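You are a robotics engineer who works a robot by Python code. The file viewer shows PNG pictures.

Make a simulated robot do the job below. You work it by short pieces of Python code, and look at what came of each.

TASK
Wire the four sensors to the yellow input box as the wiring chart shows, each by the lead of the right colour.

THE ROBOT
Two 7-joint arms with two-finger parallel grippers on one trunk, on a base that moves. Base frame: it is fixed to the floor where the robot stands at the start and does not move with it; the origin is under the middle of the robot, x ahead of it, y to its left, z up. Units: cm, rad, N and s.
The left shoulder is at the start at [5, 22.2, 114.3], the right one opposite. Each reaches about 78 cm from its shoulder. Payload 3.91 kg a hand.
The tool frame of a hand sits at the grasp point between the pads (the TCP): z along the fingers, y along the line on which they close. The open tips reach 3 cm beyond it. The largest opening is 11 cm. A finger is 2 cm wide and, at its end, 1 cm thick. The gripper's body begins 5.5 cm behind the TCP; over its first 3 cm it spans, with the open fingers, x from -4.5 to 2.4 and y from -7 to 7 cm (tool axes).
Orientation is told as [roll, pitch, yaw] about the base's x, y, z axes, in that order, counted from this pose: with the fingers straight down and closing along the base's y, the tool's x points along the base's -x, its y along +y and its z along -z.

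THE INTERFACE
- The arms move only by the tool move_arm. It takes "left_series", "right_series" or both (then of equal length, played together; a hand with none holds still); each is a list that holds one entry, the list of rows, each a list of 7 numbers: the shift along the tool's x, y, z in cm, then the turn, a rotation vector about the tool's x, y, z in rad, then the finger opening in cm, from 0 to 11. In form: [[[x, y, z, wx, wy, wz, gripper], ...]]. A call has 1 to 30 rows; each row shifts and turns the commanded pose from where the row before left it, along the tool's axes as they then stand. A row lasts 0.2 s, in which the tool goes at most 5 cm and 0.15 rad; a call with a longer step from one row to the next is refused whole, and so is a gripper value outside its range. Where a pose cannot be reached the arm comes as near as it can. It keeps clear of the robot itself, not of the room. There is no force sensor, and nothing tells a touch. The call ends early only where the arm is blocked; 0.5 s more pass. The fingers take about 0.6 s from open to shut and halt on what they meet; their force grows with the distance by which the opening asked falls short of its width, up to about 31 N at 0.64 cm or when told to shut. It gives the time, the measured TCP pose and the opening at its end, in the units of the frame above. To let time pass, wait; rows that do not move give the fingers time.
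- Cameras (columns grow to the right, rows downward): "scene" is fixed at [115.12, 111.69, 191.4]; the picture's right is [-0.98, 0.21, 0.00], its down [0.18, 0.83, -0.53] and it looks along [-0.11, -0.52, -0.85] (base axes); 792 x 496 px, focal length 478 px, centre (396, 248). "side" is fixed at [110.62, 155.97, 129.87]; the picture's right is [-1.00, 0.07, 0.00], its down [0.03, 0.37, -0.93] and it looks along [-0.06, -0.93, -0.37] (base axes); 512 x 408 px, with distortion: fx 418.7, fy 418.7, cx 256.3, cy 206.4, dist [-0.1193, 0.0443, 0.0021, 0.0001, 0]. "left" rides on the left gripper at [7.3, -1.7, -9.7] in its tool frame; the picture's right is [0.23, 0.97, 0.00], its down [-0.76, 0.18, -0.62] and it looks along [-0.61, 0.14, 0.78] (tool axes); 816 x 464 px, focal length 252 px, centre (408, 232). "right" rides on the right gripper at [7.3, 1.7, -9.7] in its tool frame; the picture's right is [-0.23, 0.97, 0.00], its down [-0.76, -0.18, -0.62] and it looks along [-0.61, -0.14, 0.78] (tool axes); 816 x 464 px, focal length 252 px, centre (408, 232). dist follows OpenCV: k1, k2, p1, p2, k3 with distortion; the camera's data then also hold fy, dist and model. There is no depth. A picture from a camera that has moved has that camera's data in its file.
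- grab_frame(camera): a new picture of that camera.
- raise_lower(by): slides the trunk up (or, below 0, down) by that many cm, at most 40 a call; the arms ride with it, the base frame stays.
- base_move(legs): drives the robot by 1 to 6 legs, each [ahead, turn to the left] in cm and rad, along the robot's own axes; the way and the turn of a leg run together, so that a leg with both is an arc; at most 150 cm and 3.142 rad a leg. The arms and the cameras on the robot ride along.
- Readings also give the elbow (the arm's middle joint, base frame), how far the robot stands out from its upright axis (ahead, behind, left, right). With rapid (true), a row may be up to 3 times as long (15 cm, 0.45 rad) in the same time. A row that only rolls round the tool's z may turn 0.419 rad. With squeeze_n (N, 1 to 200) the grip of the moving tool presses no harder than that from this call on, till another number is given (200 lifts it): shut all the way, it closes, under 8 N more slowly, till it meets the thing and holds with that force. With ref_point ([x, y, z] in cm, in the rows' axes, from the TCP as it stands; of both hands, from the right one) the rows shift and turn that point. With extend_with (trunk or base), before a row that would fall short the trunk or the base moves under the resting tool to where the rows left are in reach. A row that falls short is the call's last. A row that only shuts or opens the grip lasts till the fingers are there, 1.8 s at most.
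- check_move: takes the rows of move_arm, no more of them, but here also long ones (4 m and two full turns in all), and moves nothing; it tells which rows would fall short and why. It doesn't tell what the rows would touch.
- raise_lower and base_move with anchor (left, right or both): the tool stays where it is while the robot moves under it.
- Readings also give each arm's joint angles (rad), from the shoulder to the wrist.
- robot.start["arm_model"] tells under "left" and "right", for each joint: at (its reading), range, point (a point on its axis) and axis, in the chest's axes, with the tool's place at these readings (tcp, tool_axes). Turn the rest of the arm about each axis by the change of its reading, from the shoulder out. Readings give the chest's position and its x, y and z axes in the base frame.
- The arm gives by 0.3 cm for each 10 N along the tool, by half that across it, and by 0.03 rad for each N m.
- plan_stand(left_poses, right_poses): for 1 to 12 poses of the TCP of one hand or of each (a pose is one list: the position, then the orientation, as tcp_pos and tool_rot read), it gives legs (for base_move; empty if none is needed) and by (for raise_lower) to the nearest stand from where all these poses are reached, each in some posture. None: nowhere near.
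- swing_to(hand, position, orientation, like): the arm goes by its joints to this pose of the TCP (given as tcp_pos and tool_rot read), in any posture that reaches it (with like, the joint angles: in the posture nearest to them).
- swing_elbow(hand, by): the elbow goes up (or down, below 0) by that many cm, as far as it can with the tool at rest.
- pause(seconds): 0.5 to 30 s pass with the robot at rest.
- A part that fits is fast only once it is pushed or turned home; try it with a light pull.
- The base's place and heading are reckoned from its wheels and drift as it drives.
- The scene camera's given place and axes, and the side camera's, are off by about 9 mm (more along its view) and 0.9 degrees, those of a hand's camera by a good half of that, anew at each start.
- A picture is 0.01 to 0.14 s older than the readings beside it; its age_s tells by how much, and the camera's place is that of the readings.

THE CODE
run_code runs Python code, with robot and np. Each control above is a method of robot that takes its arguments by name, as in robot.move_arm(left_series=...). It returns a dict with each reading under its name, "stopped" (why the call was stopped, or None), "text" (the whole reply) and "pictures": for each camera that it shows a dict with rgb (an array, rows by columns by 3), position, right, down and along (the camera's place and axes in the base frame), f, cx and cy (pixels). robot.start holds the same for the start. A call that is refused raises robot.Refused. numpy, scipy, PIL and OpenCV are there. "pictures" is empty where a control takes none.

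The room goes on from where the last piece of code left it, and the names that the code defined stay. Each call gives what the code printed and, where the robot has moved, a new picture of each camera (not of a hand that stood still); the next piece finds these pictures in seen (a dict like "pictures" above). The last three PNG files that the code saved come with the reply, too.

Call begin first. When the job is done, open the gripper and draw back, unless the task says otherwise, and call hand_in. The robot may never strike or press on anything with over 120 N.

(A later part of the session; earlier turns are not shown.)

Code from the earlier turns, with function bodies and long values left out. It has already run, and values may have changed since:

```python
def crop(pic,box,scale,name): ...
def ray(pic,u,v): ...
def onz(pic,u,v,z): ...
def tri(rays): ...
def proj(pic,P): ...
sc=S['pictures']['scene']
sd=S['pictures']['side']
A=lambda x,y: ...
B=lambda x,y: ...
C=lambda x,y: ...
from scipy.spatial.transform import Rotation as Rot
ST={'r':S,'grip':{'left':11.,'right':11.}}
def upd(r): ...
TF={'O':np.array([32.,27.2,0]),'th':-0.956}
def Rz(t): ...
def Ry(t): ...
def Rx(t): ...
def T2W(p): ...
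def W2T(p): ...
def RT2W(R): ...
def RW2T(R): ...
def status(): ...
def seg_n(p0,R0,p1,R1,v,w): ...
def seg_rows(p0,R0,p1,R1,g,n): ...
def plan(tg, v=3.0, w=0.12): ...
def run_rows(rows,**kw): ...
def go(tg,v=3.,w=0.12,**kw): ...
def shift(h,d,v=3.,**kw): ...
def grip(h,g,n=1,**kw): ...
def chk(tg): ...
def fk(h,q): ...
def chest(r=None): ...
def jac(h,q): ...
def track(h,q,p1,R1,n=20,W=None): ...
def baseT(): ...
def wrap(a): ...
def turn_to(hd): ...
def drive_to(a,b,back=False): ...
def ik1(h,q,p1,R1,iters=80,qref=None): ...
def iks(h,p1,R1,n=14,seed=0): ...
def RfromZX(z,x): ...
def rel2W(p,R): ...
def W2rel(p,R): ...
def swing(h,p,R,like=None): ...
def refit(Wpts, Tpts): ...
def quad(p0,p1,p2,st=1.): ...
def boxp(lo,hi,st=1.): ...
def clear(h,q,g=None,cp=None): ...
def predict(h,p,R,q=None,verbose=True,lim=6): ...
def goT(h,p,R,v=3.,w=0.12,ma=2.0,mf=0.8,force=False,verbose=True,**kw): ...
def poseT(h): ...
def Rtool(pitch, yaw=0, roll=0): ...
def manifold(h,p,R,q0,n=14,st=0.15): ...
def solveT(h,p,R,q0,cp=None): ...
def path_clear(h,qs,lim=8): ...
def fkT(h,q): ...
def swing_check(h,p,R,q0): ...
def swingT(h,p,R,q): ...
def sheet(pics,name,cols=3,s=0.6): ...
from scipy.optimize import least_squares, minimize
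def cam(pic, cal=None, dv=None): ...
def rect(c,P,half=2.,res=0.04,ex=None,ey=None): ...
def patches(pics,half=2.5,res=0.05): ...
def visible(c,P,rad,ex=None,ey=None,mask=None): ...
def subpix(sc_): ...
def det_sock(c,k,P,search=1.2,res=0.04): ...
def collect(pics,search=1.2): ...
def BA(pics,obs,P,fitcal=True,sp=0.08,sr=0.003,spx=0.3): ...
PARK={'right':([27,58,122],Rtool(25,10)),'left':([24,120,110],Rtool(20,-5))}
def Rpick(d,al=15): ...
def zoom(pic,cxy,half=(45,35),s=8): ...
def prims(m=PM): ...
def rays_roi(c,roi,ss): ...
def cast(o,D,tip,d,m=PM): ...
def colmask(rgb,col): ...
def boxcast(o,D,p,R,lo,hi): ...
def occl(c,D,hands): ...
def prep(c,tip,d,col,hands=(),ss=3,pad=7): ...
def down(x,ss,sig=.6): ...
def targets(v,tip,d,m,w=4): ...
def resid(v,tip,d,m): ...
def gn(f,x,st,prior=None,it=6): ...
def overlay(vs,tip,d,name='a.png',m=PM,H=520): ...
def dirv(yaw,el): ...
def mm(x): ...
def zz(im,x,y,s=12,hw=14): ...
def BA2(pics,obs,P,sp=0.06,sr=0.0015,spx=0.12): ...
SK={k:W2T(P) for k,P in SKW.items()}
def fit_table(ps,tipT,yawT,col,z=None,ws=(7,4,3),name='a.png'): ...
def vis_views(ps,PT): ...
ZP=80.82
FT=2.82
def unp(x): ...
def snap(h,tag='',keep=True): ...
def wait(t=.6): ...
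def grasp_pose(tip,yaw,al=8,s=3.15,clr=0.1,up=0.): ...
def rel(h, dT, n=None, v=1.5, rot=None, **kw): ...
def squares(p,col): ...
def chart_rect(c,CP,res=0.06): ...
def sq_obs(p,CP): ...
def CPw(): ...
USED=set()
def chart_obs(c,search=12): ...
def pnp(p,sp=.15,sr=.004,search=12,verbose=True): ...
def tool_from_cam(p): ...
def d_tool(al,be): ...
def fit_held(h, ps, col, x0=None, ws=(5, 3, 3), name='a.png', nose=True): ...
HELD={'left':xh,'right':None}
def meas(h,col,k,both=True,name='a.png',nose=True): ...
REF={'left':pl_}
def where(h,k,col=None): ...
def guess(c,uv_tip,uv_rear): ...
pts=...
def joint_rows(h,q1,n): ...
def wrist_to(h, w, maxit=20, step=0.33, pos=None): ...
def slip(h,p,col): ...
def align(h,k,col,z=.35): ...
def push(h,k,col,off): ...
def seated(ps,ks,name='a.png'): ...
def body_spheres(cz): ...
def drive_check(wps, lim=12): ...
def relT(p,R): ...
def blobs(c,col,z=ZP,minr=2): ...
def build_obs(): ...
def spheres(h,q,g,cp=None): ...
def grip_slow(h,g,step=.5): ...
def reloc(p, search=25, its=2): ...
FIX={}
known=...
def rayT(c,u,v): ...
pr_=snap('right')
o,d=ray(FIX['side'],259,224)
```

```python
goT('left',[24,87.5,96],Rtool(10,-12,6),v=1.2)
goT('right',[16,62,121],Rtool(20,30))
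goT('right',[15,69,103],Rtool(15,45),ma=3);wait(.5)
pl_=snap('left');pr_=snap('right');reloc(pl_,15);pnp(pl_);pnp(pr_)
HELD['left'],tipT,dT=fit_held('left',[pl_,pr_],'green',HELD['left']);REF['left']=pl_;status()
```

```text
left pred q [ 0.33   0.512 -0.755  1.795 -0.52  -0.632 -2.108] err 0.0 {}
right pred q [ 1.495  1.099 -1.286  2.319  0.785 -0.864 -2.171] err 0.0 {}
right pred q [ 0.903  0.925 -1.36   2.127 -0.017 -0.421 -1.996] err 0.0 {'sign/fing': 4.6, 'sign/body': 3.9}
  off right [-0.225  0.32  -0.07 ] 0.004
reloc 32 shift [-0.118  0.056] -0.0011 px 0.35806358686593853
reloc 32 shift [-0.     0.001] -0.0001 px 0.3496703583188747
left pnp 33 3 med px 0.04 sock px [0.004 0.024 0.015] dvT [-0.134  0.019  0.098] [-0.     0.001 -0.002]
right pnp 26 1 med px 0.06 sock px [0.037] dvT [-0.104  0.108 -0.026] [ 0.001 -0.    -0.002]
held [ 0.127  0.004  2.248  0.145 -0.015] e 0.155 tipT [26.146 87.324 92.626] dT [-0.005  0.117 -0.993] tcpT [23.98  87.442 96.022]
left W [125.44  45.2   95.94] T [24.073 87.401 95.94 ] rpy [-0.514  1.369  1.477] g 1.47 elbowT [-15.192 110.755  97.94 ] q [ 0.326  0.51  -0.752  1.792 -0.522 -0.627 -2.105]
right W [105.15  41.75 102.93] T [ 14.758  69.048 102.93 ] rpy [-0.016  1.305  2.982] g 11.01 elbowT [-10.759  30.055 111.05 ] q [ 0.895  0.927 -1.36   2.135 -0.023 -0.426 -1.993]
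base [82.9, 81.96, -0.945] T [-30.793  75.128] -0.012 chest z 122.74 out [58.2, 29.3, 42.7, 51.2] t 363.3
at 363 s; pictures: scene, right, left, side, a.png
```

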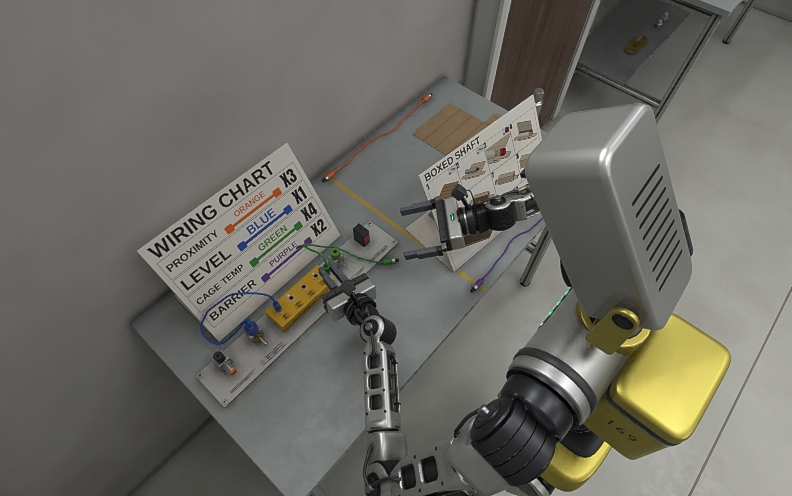

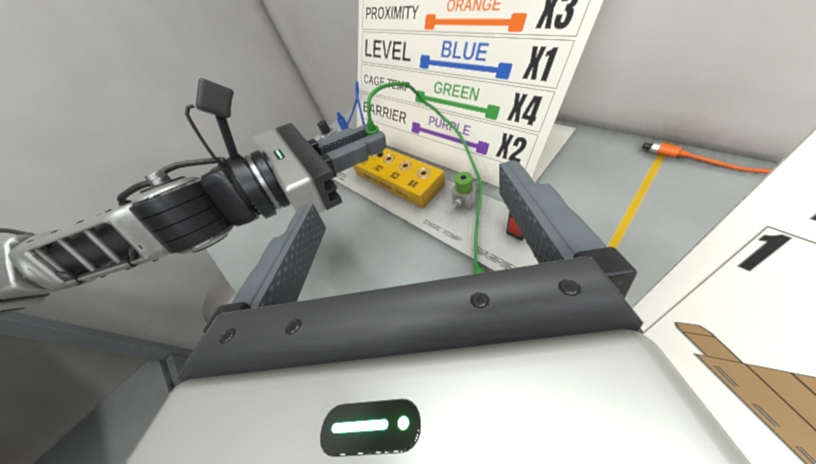

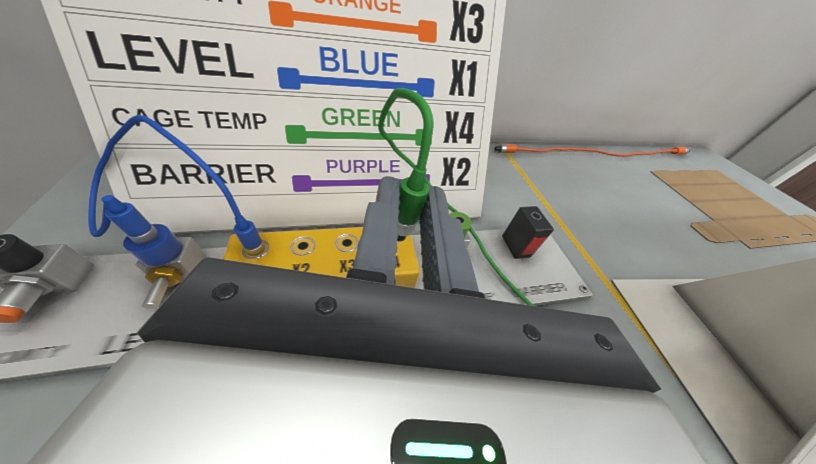

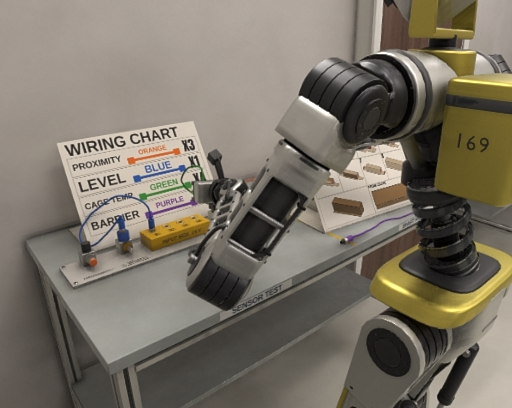

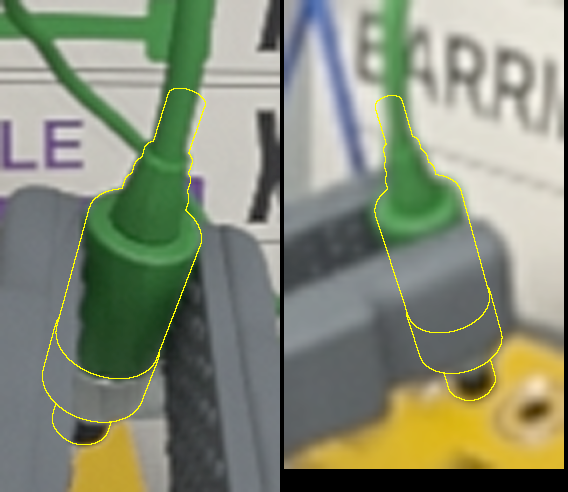

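```python
def hover_pose(h,k,z,yaw=0):
    x=HELD[h];R=Rtool(np.degrees(x[3]),yaw);d=R@d_tool(x[3],x[4]*.5);R=Rot.from_rotvec(np.cross(d,[0,0,-1.])).as_matrix()@R
    return SK[k]+[0,0,z]-R@(x[:3]+3.15*d_tool(x[3],x[4])),R
p,R=hover_pose('left','X4',2.,-6)
goT('left',p+[-3,0,2],R,v=1.2);goT('left',p,R,v=1.)
off=align('left','X4','green');ok=push('left','X4','green',off);print(ok)
crop(ST['own'],(330,140,490,290),6,'a.png');status()
```

```text
left pred q [ 0.286  0.276 -0.632  1.528 -0.828 -0.524 -1.89 ] err 0.0 {'box/fing': 5.9}
  off left [ 0.239 -0.248  0.111] 0.007
left pred q [ 0.352  0.202 -0.593  1.328 -0.959 -0.419 -1.78 ] err 0.0 {'box/fing': 3.8, 'box/body': 4.7, 'sensors/fing': 5.3, 'sensors/body': 5.6}
  off left [-0.128  0.232 -0.189] 0.007
  off [-0.366 -0.002  1.909] tilt [0.006 0.006] readz 89.6 g 1.47 slip px [-0.789  1.526]
  off [-0.005  0.086  0.94 ] tilt [0.006 0.007] readz 88.71 g 1.47 slip px [-0.53   0.845]
  off [ 0.037 -0.035  0.431] tilt [0.006 0.007] readz 88.16 g 1.47 slip px [-0.084  0.212]
  off [ 0.039 -0.017  0.362] tilt [0.007 0.008] readz 88.1 g 1.47 slip px [0.002 0.122]
cmd 0.01  off [ 0.027 -0.043  0.067] tilt [0.006 0.006] readz 87.91 g 1.47 slip px [ 0.363 -0.453]
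cmd -0.34  off [-0.007  0.044 -0.167] tilt [0.009 0.007] readz 87.68 g 1.47 slip px [-0.195  0.197]
cmd -0.69  off [-0.014  0.046 -0.361] tilt [0.012 0.007] readz 87.41 g 1.47 slip px [-0.53   1.277]
cmd -0.94  off [-0.011  0.045 -0.453] tilt [0.015 0.008] readz 87.33 g 1.47 slip px [-0.475  1.052]
cmd -1.19  off [-0.009  0.045 -0.559] tilt [0.019 0.008] readz 87.17 g 1.47 slip px [-0.438  0.999]
cmd -1.44  off [-0.008  0.044 -0.839] tilt [0.016 0.007] readz 86.81 g 1.47 slip px [-0.403  0.538]
cmd -1.69  off [-0.001  0.043 -0.999] tilt [0.018 0.007] readz 86.67 g 1.47 slip px [-0.263  0.491]
cmd -1.94  off [-0.003  0.041 -1.004] tilt [0.021 0.007] readz 86.66 g 1.47 slip px [-0.272  0.489]
cmd -0.75  off [-0.011  0.043 -1.006] tilt [0.001 0.008] readz 86.7 g 1.47 slip px [-0.302  0.481]
cmd -1.05  off [-0.009  0.043 -1.007] tilt [0.003 0.008] readz 86.69 g 1.47 slip px [-0.316  0.476]
depth -1.0038919980459582 after pull -1.0070312791970508
True
left W [128.75  39.8   86.69] T [30.382 86.843 86.69 ] rpy [0.047 1.427 2.142] g 1.47 elbowT [-14.351 100.221  95.05 ] q [ 0.33   0.127 -0.511  1.194 -1.264 -0.316 -1.557]
right W [105.18  41.71 102.84] T [ 14.808  69.048 102.84 ] rpy [-0.012  1.305  2.982] g 11.01 elbowT [-10.837  30.001 111.24 ] q [ 0.901  0.927 -1.361  2.136 -0.019 -0.428 -1.993]
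base [82.9, 81.97, -0.945] T [-30.801  75.134] -0.012 chest z 122.78 out [64.2, 29.3, 31.7, 51.2] t 374.6
at 375 s; pictures: scene, left, side, a.png
```

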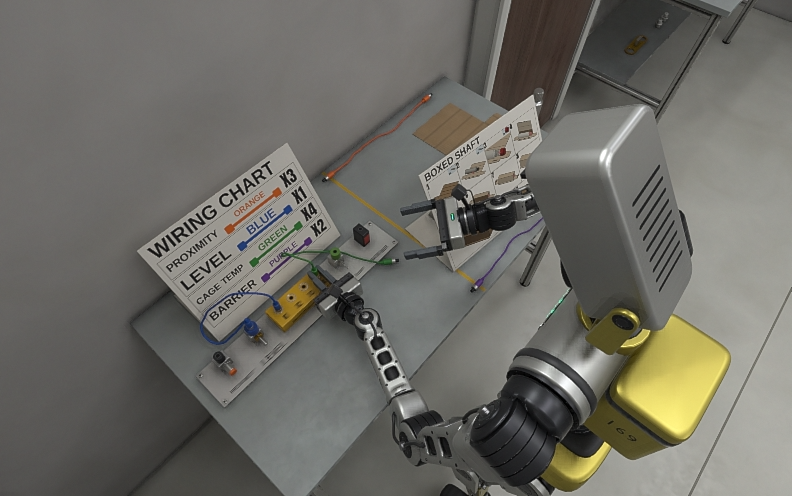

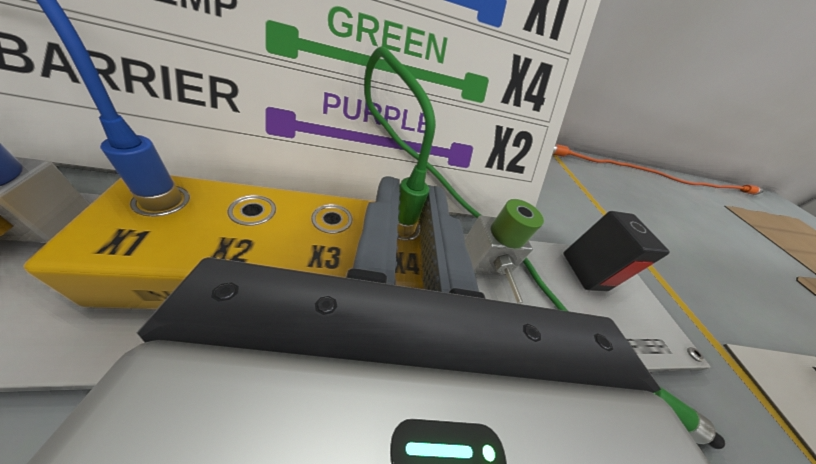

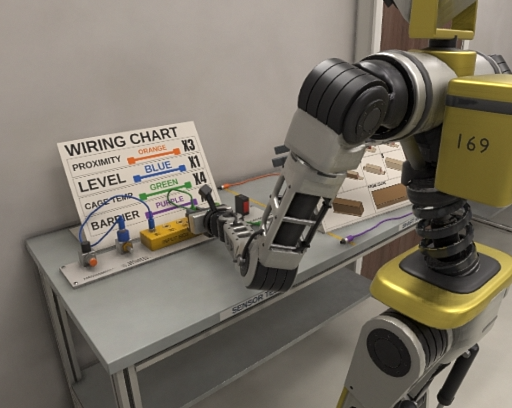

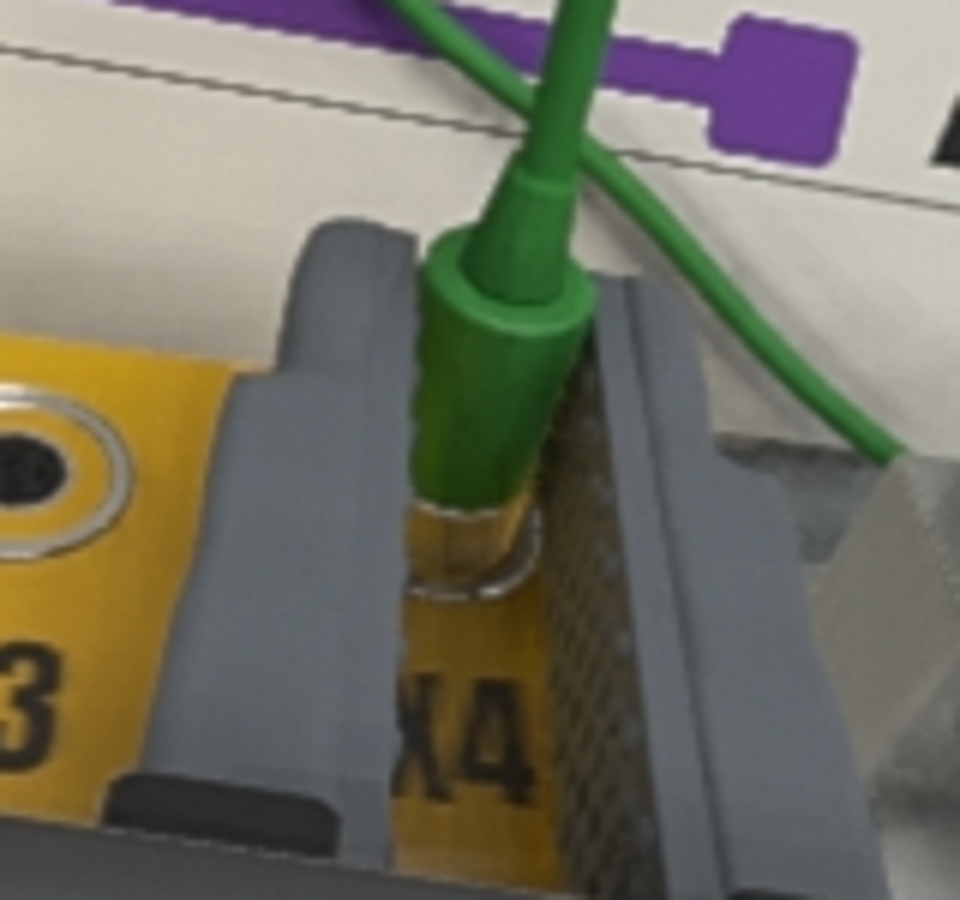

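```python
def release(h,k):
    USED.add(k);grip(h,2.7);z=poseT(h)[1][:,2];rel(h,-z*4.5,v=1);return rel(h,[-1.5,0,5],v=2)
release('left','X4')
goT('right',[14,62,121],Rtool(20,30));goT('right',*PARK['right'])
upd(robot.swing_elbow(hand='left',by=12));status()
ST['grip']['left']=4.
goT('left',[20,80,100],Rtool(45,-20,-10))
goT('left',[19,71,92],Rpick([-.8,-.6],5));wait(.5)
pg=snap('left');status()
```

```text
right pred q [ 1.501  1.141 -1.286  2.398  0.772 -0.889 -2.128] err 0.0 {'sign/fing': 4.9, 'sign/body': 4.9}
  off right [0.203 0.159 0.37 ] 0.007
right pred q [ 1.608  1.205 -1.26   2.179  0.832 -1.203 -2.095] err 0.0 {}
  off right [ 0.014 -0.172 -0.4  ] 0.005
left W [125.76  44.97  92.28] T [24.449 87.521 92.28 ] rpy [0.047 1.43  2.145] g 2.63 elbowT [ -5.912 113.347 106.88 ] q [ 0.892  0.628 -1.628  1.658 -0.675 -1.052 -1.21 ]
right W [ 91.35  24.86 123.61] T [ 20.105  47.903 123.61 ] rpy [-0.002  1.132  2.209] g 11.01 elbowT [-13.97   26.112 123.8  ] q [ 1.607  1.208 -1.269  2.176  0.829 -1.194 -2.093]
base [82.9, 81.96, -0.945] T [-30.793  75.128] -0.012 chest z 122.6 out [58.4, 29.3, 44.4, 55.9] t 383.0
left pred q [ 1.282  0.591 -1.548  1.927  0.585 -1.144 -1.79 ] err 0.0 {}
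left pred q [ 1.209 -0.024 -1.352  0.959  1.234 -1.538 -1.542] err 0.0 {}
left W [109.37  39.66  92.15] T [18.951 71.193 92.15 ] rpy [-0.004 -0.089  2.855] g 4.05 elbowT [  2.19  94.59 112.4 ] q [ 1.206 -0.03  -1.339  0.951  1.223 -1.548 -1.546]
right W [ 91.36  24.85 123.6 ] T [ 20.119  47.905 123.6  ] rpy [-0.002  1.132  2.209] g 11.01 elbowT [-13.701  26.037 123.72 ] q [ 1.606  1.208 -1.271  2.176  0.826 -1.192 -2.091]
base [82.9, 81.96, -0.945] T [-30.793  75.128] -0.012 chest z 122.75 out [57.8, 29.3, 29.3, 55.9] t 387.4
at 387 s; pictures: scene, right, left, side
```

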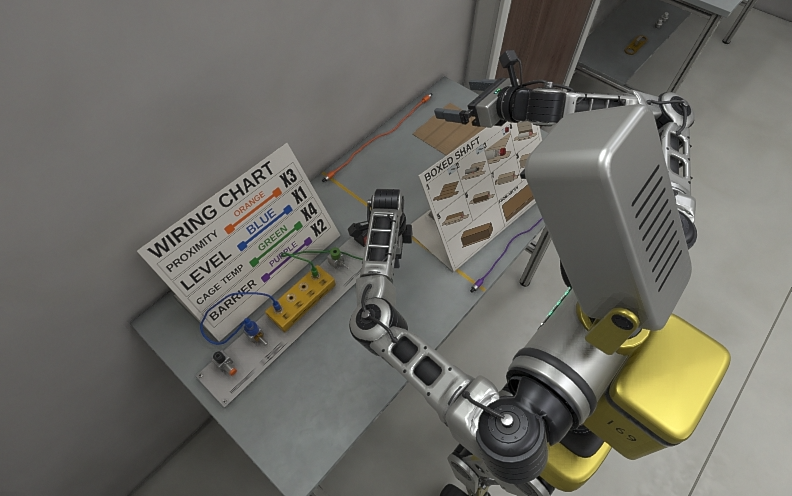

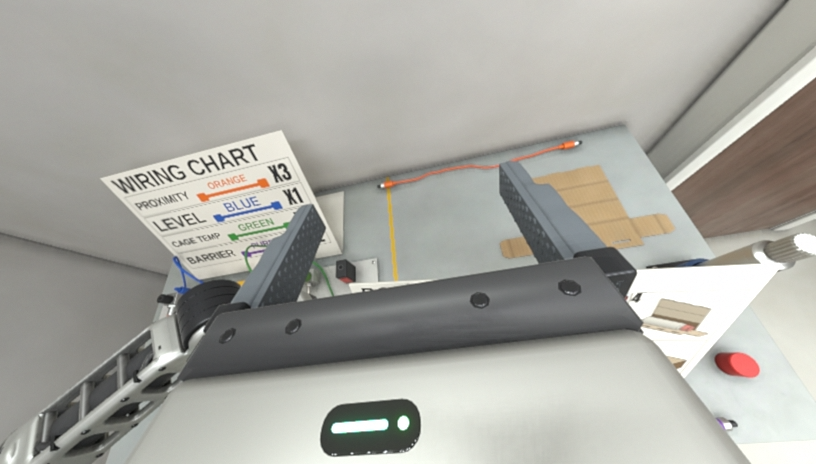

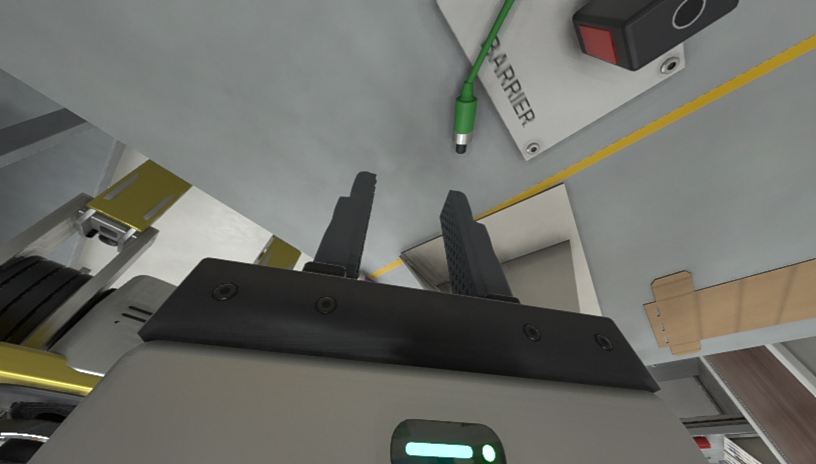

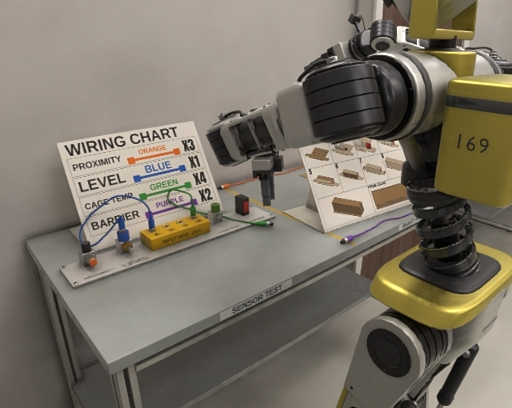

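```python
goT('left',[15,76,97],Rtool(50,-10,-15))
r=upd(robot.base_move(legs=[[7,0]]))
goT('left',[21,77,100],Rtool(30,-5,-5));wait(.5)
p=snap('left');reloc(p,30,3);status()
goT('left',[20,73,94],Rpick([-.72,-.69],5))
goT('left',[21.5,71.5,89],Rpick([-.72,-.69],8));wait(.5)
pg=snap('left');c=cam(pg);print(blobs(c,'green',minr=4))
```

```text
left pred q [ 1.263  0.397 -1.637  1.947  0.541 -1.415 -1.395] err 0.0 {}
left pred q [ 1.293  0.386 -1.802  2.093  0.139 -1.597 -1.292] err 0.0 {}
reloc 16 shift [ 0.067 -0.085] 0.0034 px 0.03282141530982585
reloc 16 shift [0.    0.002] -0.0006 px 0.03806761496190347
reloc 16 shift [0. 0.] 0.0 px 0.03680314125062978
left W [115.2   41.41  99.87] T [20.866 76.973 99.87 ] rpy [0.156 1.038 2.305] g 4.05 elbowT [  8.801 106.758 114.43 ] q [ 1.285  0.382 -1.799  2.091  0.134 -1.6   -1.29 ]
right W [ 95.6   19.19 123.7 ] T [ 26.956  47.977 123.7  ] rpy [-0.002  1.132  2.209] g 11.01 elbowT [ -6.957  25.88  123.97 ] q [ 1.604  1.208 -1.272  2.178  0.822 -1.19  -2.089]
base [87.51, 76.39, -0.948] T [-23.729  75.695] -0.018 chest z 122.85 out [54.4, 29.3, 37.4, 55.9] t 393.0
left pred q [ 1.086  0.142 -1.235  1.406  1.131 -1.692 -1.213] err 0.0 {}
left pred q [ 1.033  0.064 -1.251  1.185  1.108 -1.568 -1.34 ] err 0.0 {}
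[(array([515.9,  28.9]), 137, array([29.435, 73.992])), (array([482.,  76.]), 2, array([27.168, 72.905])), (array([480.,  79.]), 2, array([27.013, 72.822])), (array([477.1,  83.5]), 5, array([26.78 , 72.692])), (array([474.,  88.]), 2, array([26.532, 72.565])), (array([472.,  91.]), 2, array([26.366, 72.476])), (array([470.,  94.]), 2, array([26.198, 72.386])), (array([468.5,  96.5]), 1, array([26.064, 72.304])), (array([467.,  99.]), 2, array([25.929, 72.221])), (array([464.5, 102.5]), 1, array([25.715, 72.117])), (array([460.5, 108.5]), 1, array([25.354, 71.923])), (array([458., 112.]), 2, array([25.129, 71.813])), (array([455.5, 116. ]), 4, array([24.885, 71.672])), (array([783.3, 128.3]), 111, array([42.137, 59.666])), (array([452.5, 121. ]), 4, array([24.579, 71.487])), (array([443.3, 152.2]), 486, array([23.032, 69.828])), (array([736. , 145.5]), 12, array([39.935, 59.674])), (array([725. , 149.5]), 2, array([39.387, 59.676])), (array([728. , 148.5]), 2, array([39.539, 59.667])), (array([721., 151.]), 4, array([39.185, 59.672])), (array([711.5, 154.5]), 7, array([38.695, 59.669])), (array([717. , 152.5]), 2, array([38.98 , 59.668])), (array([703.5, 157.5]), 1, array([38.274, 59.661])), (array([706. , 156.5]), 2, array([38.406, 59.67 ])), (array([698. , 159.5]), 2, array([37.979, 59.662])), (array([700.5, 158.5]), 1, array([38.112, 59.671])), (array([692.5, 161.5]), 1, array([37.679, 59.663])), (array([695. , 160.5]), 2, array([37.815, 59.672])), (array([686.5, 163.5]), 1, array([37.347, 59.682])), (array([689.5, 162.5]), 1, array([37.514, 59.673])), (array([681.5, 165.5]), 1, array([37.068, 59.665])), (array([675.5, 167.5]), 1, array([36.726, 59.684])), (array([678.5, 166.5]), 1, array([36.898, 59.674])), (array([667.5, 170.5]), 1, array([36.264, 59.676])), (array([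 39.7, 391.7]), 1149, array([-147.69 ,   63.891])), (array([460. , 438.5]), 230, array([ -61.361, -113.371])), (array([400.7, 452.7]), 22, array([-206.466, -255.823])), (array([486.5, 463.5]), 1, array([-204.459, -534.081]))]
at 397 s; pictures: scene, right, left, side
```

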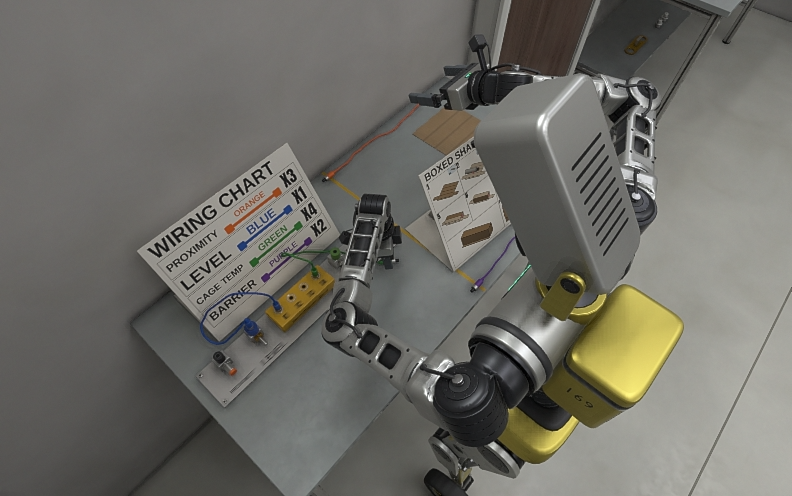

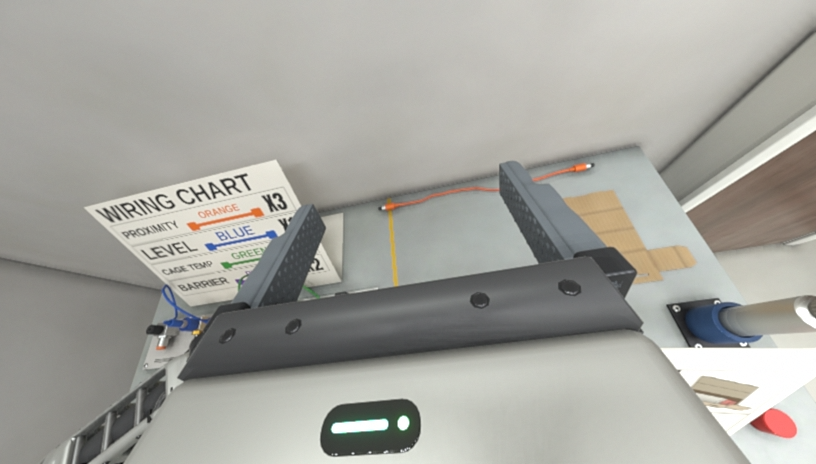

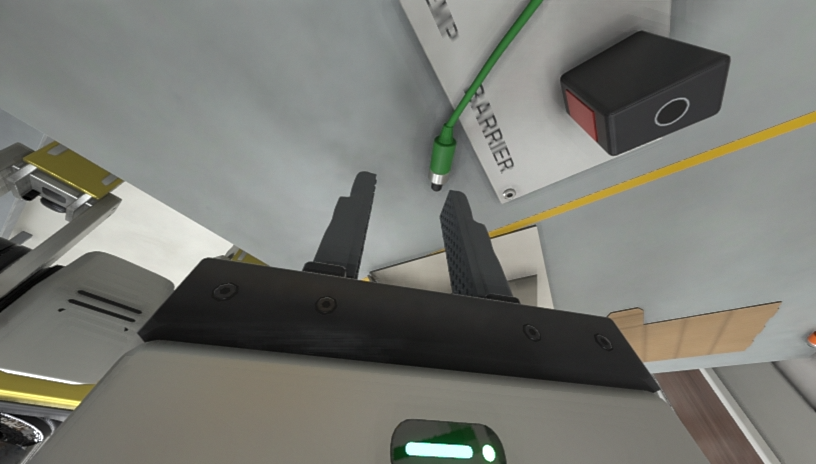

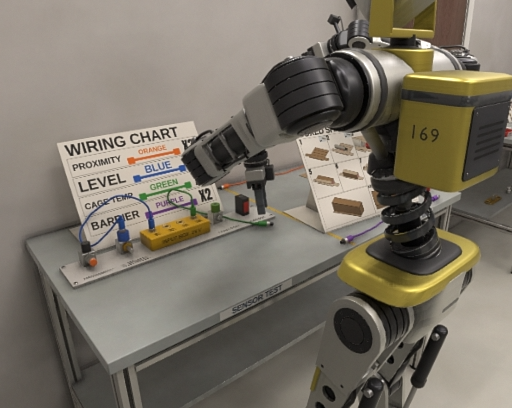

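```python
t,y=guess(c,(436,189),(445,141));tipG,yawG,_,e=fit_table([pg],t,y,'green',z=ZP);print(tipG,yawG,e)
print('plate edge',W2T(onz(c,480,160,80.8)),W2T(onz(c,430,70,80.8)))
def corners(p,R,g):
    return np.array([p+R@[x,s*y,FT] for s in(-1,1) for y in(g/2,g/2+.95) for x in(-.95,.95)])
p,R=grasp_pose(tipG,yawG,s=3.0);print(p,R[:,1])
for g,o in((2.4,0),(2.6,.3),(3.,.5)): print(g,o,corners(p-R[:,1]*o*np.sign(R[0,1]),R,g)[:,0].max())
```

```text
[20.972 67.185 80.82 ] -2.2303662421952177 0.10459691581554278
plate edge [25.003 67.819 80.8  ] [24.79  74.807 80.8  ]
[23.    69.801 83.024] [ 0.79  -0.613  0.   ]
2.4 0 25.035116949061013
2.6 0.3 24.8770657789527
3.0 0.5 24.877065778952705
at 397 s; pictures: a.png
```

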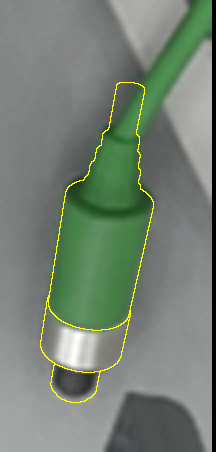

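```python
def hover_fit(h,tip,yaw,col,g,off=0.,s=3.15,**kw):
    ST['grip'][h]=g;p,R=grasp_pose(tip,yaw,s=s,up=2.4);goT(h,p+R[:,1]*off,R,v=1.5,**kw);wait(.5)
    pic=snap(h);tip,yaw,_,e=fit_table([pic],tip,yaw,col,z=ZP);pt,Rt=tool_from_cam(pic);pt=W2T(pt);Rt=RW2T(Rt)
    p,R=grasp_pose(tip,yaw,s=s);print('plug',tip,yaw,e,'to go',p+R[:,1]*off-pt,'turn',Rot.from_matrix(R@Rt.T).as_rotvec())
    return p+R[:,1]*off-pt,Rot.from_matrix(R@Rt.T).as_rotvec(),R
def close_lift(h,col,lift=[0,0,3]):
    p6=snap(h);grip(h,0);print(poseT(h)[0],ST['r'][h+'_grip_width']);p7=snap(h)
    rel(h,lift,v=1);p8=snap(h);print(poseT(h)[0],ST['r'][h+'_grip_width'])
    sheet([p['rgb'][120:300,330:490] for p in(p6,p7,p8)],'b.png',3,3.)
    HELD[h]=fit_held(h,[p8],col)[0]
dp,rot,R=hover_fit('left',tipG,yawG,'green',3.0,off=-.4)
rel('left',[dp[0],dp[1],0],n=2,rot=rot);rel('left',[0,0,dp[2]+.9],v=.6);rel('left',-R[:,1]*.7,n=3);rel('left',[0,0,-.85],v=.4)
close_lift('left','green',[-.5,0,3])
```

```text
left pred q [ 0.999 -0.019 -1.255  1.002  1.058 -1.466 -1.281] err 0.0 {'table/fing': 2.6, 'sensors/fing': 5.9, 'sensors/body': 5.0}
plug [20.822 67.171 80.82 ] -2.233380692166774 0.11719816749131132 to go [-0.058  0.135 -2.585] turn [ 0.006  0.005 -0.005]
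[22.414 70.653 83.19 ] 1.44
[21.89 70.72 86.09] 1.44
held [ 0.001 -0.031  1.974  0.229  0.007] e 0.116 tipT [19.723 68.009 83.816] dT [-0.603 -0.793 -0.089] tcpT [21.813 70.705 86.051]
at 404 s; pictures: scene, left, side, b.png, a.png
```

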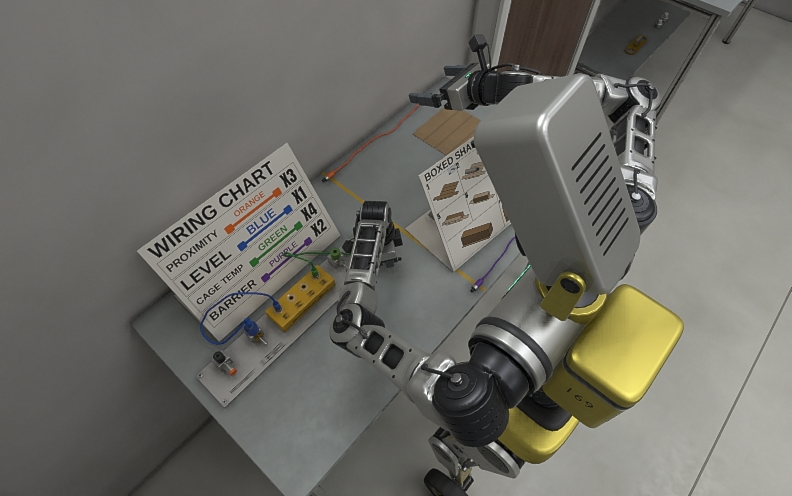

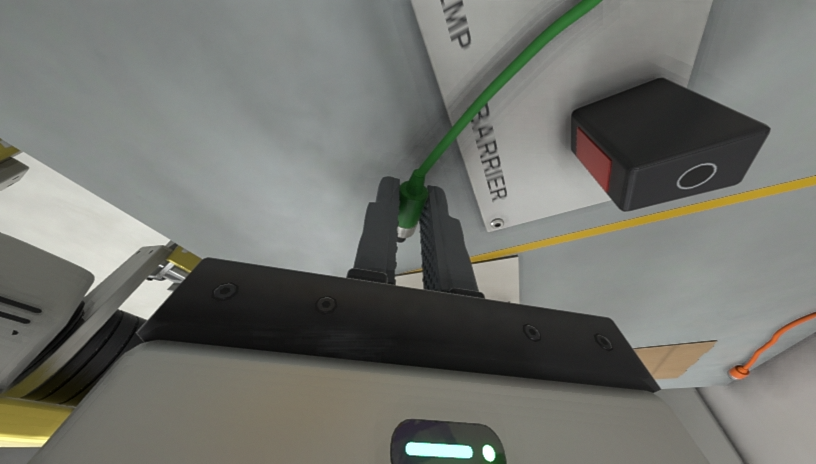

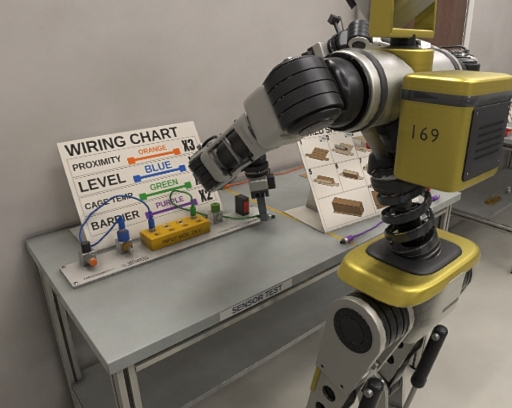

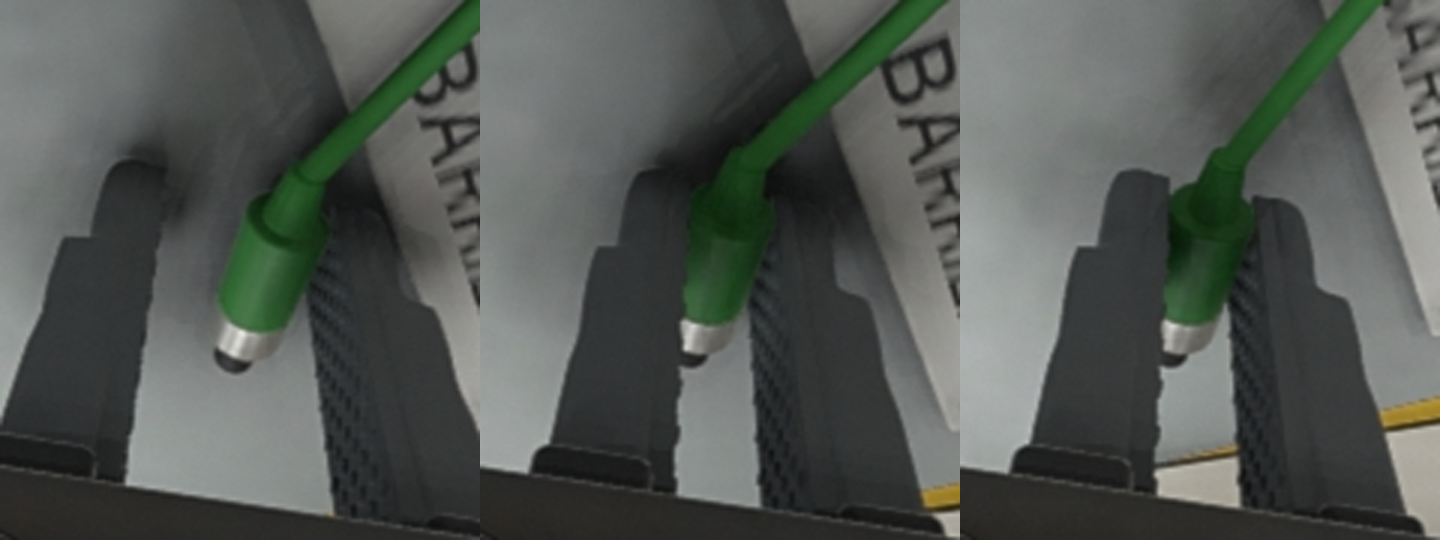

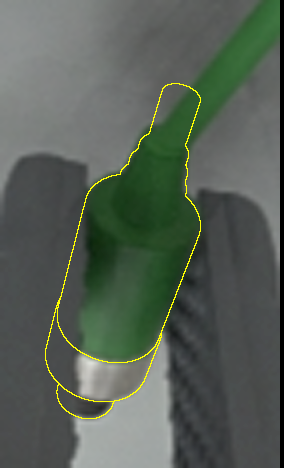

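```python
goT('left',[21,74,93],Rpick([-.6,-.8],20),v=1.5)
goT('left',[23,82,96],Rtool(30,-10,-10),v=1.5,w=.1)
goT('left',[25,84,97],Rtool(13,-8),v=1.5,w=.1)
goT('right',[16,62,122],Rtool(25,30))
goT('right',[14,66,106],Rtool(18,45),ma=3);wait(.5)
pl_=snap('left');pr_=snap('right');pnp(pl_);pnp(pr_)
HELD['left'],tipT,dT=fit_held('left',[pl_,pr_],'green',HELD['left']);REF['left']=pl_;status()
```

```text
left pred q [ 0.991  0.195 -1.077  1.318  1.257 -1.623 -1.242] err 0.0 {'table/fing': 3.8}
left pred q [ 1.067  0.626 -1.672  2.071 -0.046 -1.306 -1.389] err 0.0 {}
left pred q [ 1.031  0.654 -1.759  1.999 -0.456 -1.298 -1.361] err 0.0 {}
right pred q [ 1.602  1.179 -1.239  2.513  0.971 -1.038 -2.121] err 0.58 {}
Traceback (most recent call last):
  File "code83", line 5, in <module>
    goT('right',[16,62,122],Rtool(25,30))
    ~~~^^^^^^^^^^^^^^^^^^^^^^^^^^^^^^^^^^
  File "code18", line 63, in goT
    if (bad or e>0.5) and not force: raise RuntimeError(f'unsafe {bad} {e}')
                                     ^^^^^^^^^^^^^^^^^^^^^^^^^^^^^^^^^^^^^^^
RuntimeError: unsafe [] 0.5845802859846926
at 411 s; pictures: scene, left, side
```

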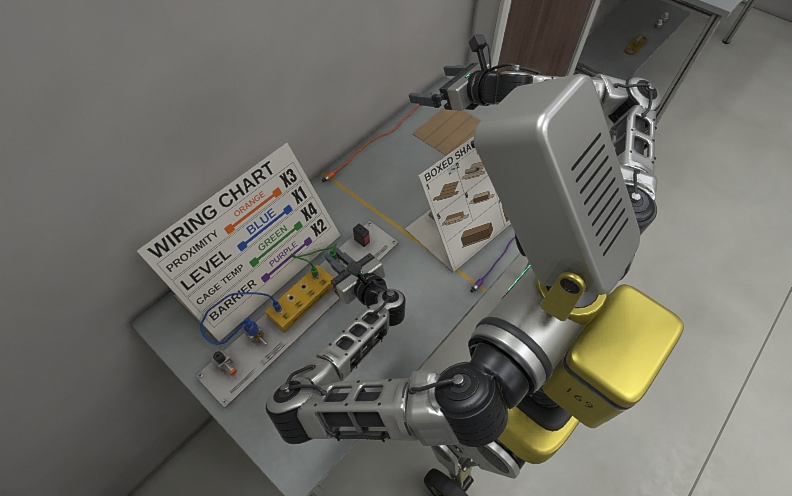

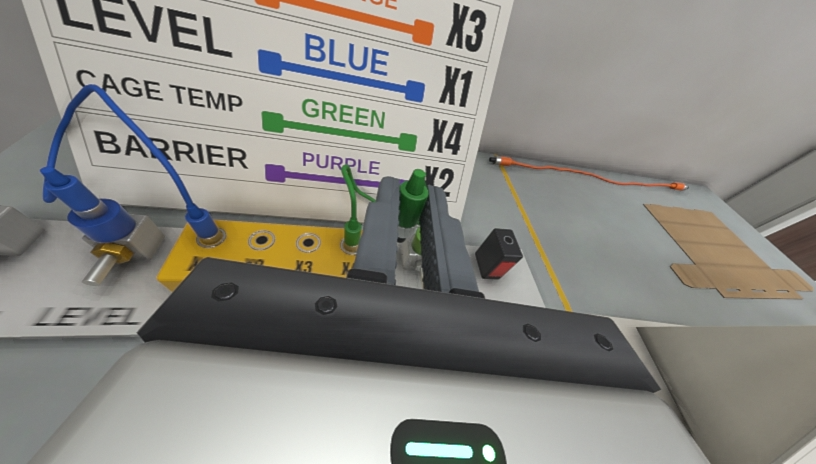

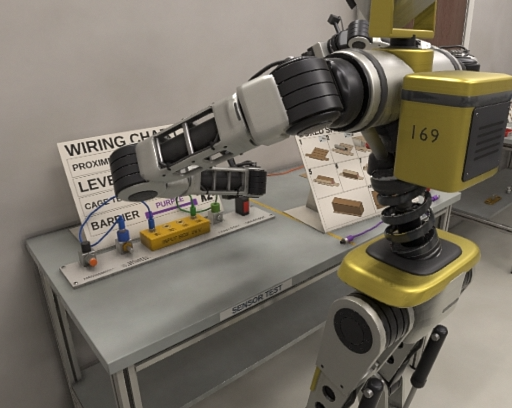

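```python
goT('right',[22,69,122],Rtool(25,35))
goT('right',[17,72,108],Rtool(24,50),ma=3);wait(.5)
pl_=snap('left');pr_=snap('right');pnp(pl_);pnp(pr_)
HELD['left'],tipT,dT=fit_held('left',[pl_,pr_],'green',HELD['left']);REF['left']=pl_;status()
```

```text
right pred q [ 1.584  0.855 -1.298  2.258  0.886 -1.015 -2.168] err 0.0 {}
right pred q [ 1.206  0.91  -1.467  2.337  0.453 -0.675 -2.204] err 0.0 {'other/': 5.4}
  off right [0.378 0.045 0.11 ] 0.008
left pnp 33 3 med px 0.04 sock px [0.002 0.043 0.037] dvT [-0.051 -0.074 -0.029] [-0. -0.  0.]
right pnp 29 1 med px 0.06 sock px [0.028] dvT [ 0.05   0.004 -0.042] [-0.     0.001  0.   ]
held [-0.016  0.01   2.147  0.162 -0.015] e 0.144 tipT [27.023 83.752 93.447] dT [-0.062  0.029 -0.998] tcpT [25.151 83.949 97.09 ]
left W [123.45  42.2   97.12] T [25.166 84.058 97.12 ] rpy [-0.022  1.341  2.055] g 1.43 elbowT [  3.345 114.01  109.97 ] q [ 1.054  0.649 -1.775  2.004 -0.438 -1.311 -1.36 ]
right W [109.29  41.59 108.11] T [ 17.188  72.344 108.11 ] rpy [-0.004  1.157  3.085] g 11.01 elbowT [ -0.91   30.875 115.53 ] q [ 1.201  0.902 -1.463  2.332  0.449 -0.67  -2.204]
base [87.51, 76.39, -0.948] T [-23.729  75.695] -0.018 chest z 122.62 out [52.2, 29.3, 45.0, 50.5] t 415.1
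at 415 s; pictures: scene, right, side, a.png
```

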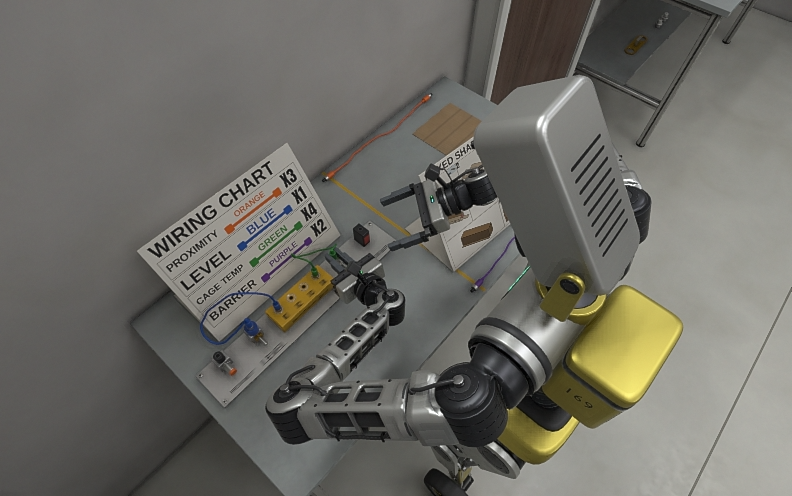

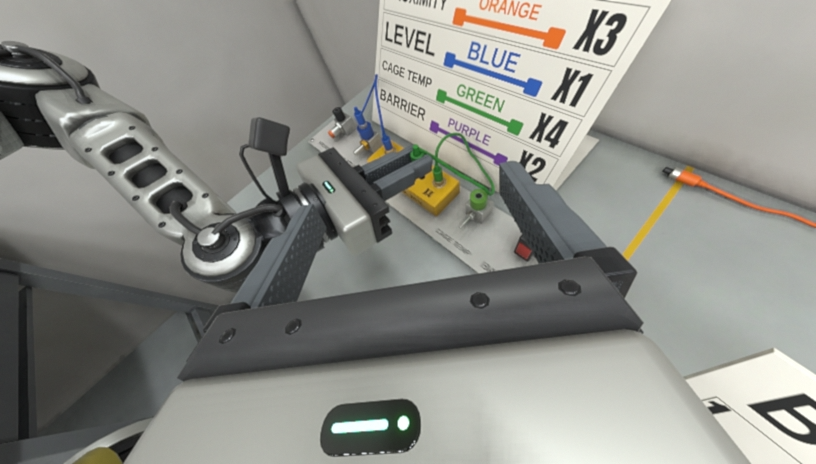

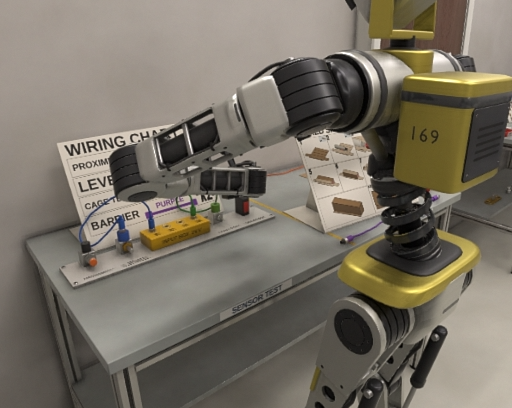

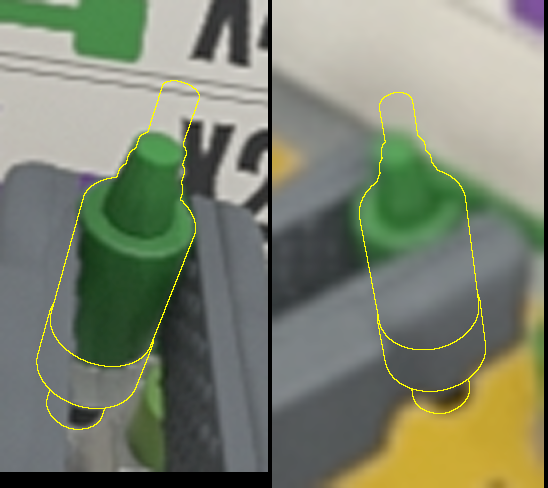

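```python
goT('left',[27,88,103],Rtool(11,-6),v=1.5)
goT('right',[20,73,101],Rtool(8,40),ma=2.5);wait(.5)
pl_=snap('left');pr_=snap('right');pnp(pl_);pnp(pr_)
HELD['left'],tipT,dT=fit_held('left',[pl_,pr_],'green',HELD['left']);REF['left']=pl_
```

```text
left pred q [ 1.167  0.795 -1.715  2.107 -0.338 -1.262 -1.406] err 0.0 {'other/': 5.2}
  off left [-0.146  0.163 -0.22 ] 0.003
right pred q [ 0.6    0.737 -1.212  2.117 -0.417 -0.549 -1.889] err 0.0 {'sign/body': 3.4, 'other/': 3.9}
left pnp 32 2 med px 0.04 sock px [0.014 0.038] dvT [ 0.022 -0.007 -0.038] [-0.     0.     0.002]
right pnp 23 1 med px 0.05 sock px [0.03] dvT [-0.021 -0.091 -0.046] [-0.     0.     0.001]
held [ 0.025 -0.004  2.175  0.166 -0.002] e 0.215 tipT [28.885 87.774 99.173] dT [-0.026  0.006 -1.   ] tcpT [ 26.838  87.971 102.714]
at 418 s; pictures: scene, right, left, side, a.png
```

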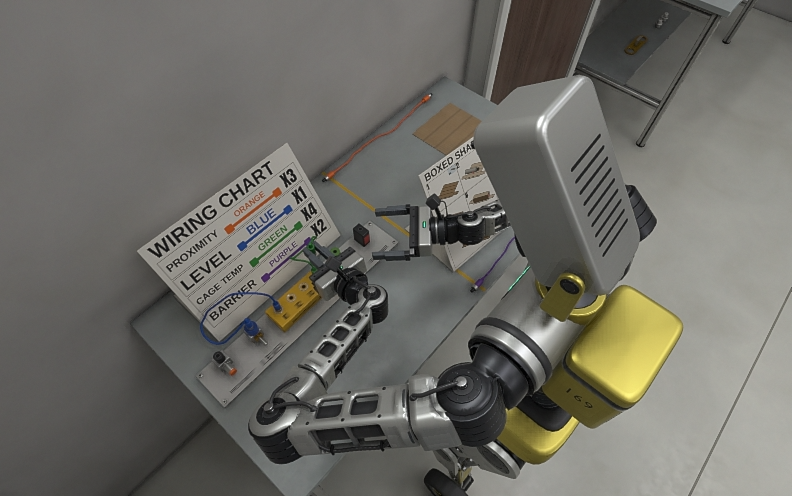

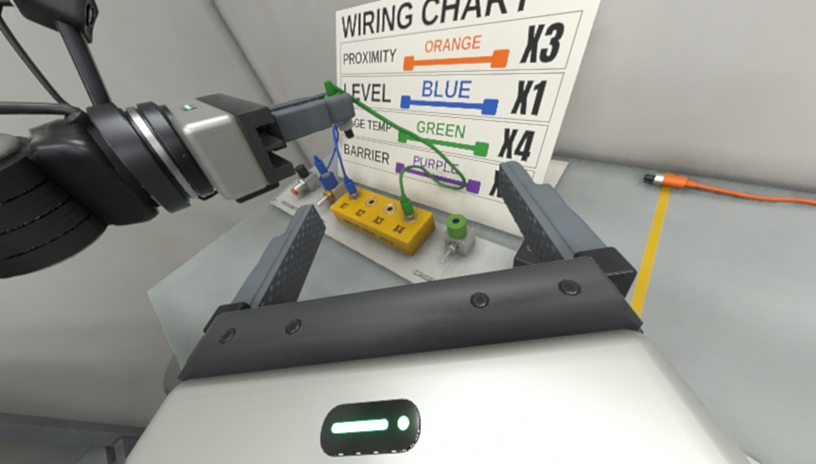

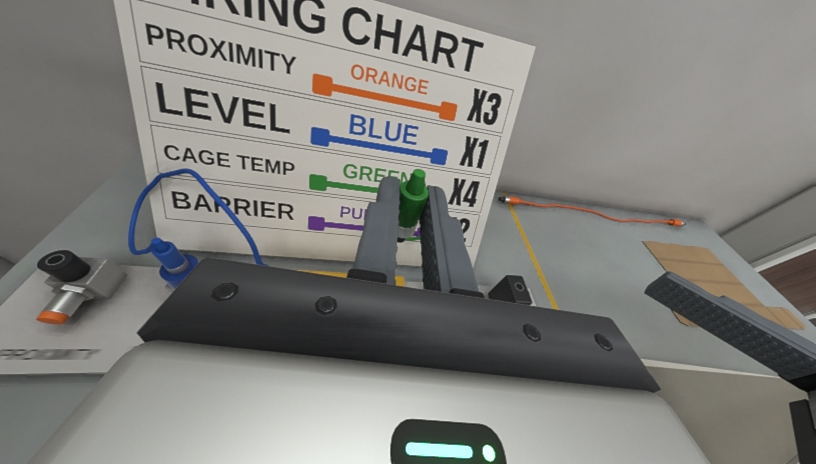

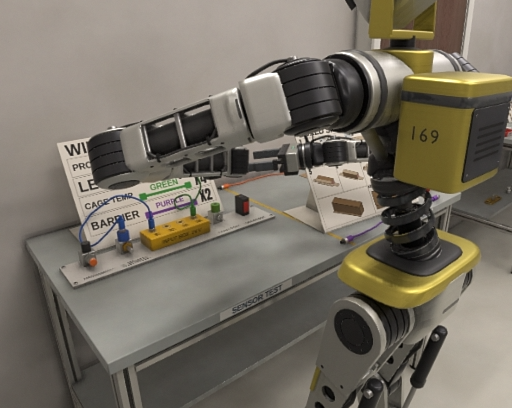

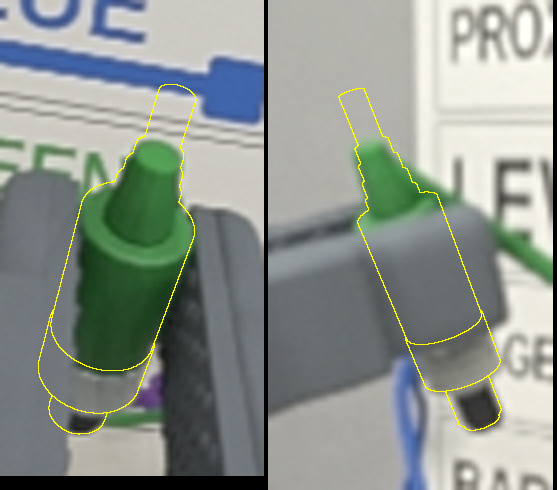

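```python
goT('right',[19,72,110],Rtool(20,42),ma=2.5);goT('right',[22,69,122],Rtool(25,35))
PARK['right']=([27,50,124],Rtool(25,5));goT('right',*PARK['right'])
p,R=hover_pose('left','temp',2.,-8)
goT('left',p+[-4,1,4],R,v=1.2);goT('left',p,R,v=1.)
off=align('left','temp','green',z=.4)
crop(ST['own'],(300,120,540,300),5,'a.png')
```

```text
right pred q [ 1.11   0.843 -1.337  2.336  0.318 -0.83  -2.105] err 0.0 {'sign/body': 3.3, 'other/': 4.3}
right pred q [ 1.515  0.837 -1.215  2.254  0.889 -1.057 -2.21 ] err 0.0 {}
right pred q [ 1.536  1.169 -1.174  2.168  0.864 -1.17  -2.165] err 0.0 {}
left pred q [ 1.016  0.503 -1.762  1.838 -0.512 -1.31  -1.325] err 0.0 {}
left pred q [ 0.984  0.398 -1.764  1.563 -0.556 -1.174 -1.221] err 0.0 {'box/body': 5.5, 'sensors/fing': 3.7, 'sensors/body': 5.5}
  off [ 0.265 -0.156  1.948] tilt [0.005 0.   ] readz 91.88 g 1.43 slip px [0.07  0.046]
  off [ 0.05  -0.018  0.962] tilt [0.004 0.   ] readz 90.81 g 1.43 slip px [0.151 0.177]
  off [-0.054 -0.037  0.418] tilt [0.005 0.001] readz 90.3 g 1.43 slip px [0.176 0.276]
  off [-0.061  0.085  0.4  ] tilt [0.005 0.001] readz 90.34 g 1.43 slip px [0.243 0.239]
  off [-0.017 -0.041  0.389] tilt [0.005 0.001] readz 90.34 g 1.43 slip px [0.208 0.279]
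at 429 s; pictures: scene, right, left, side, a.png
```

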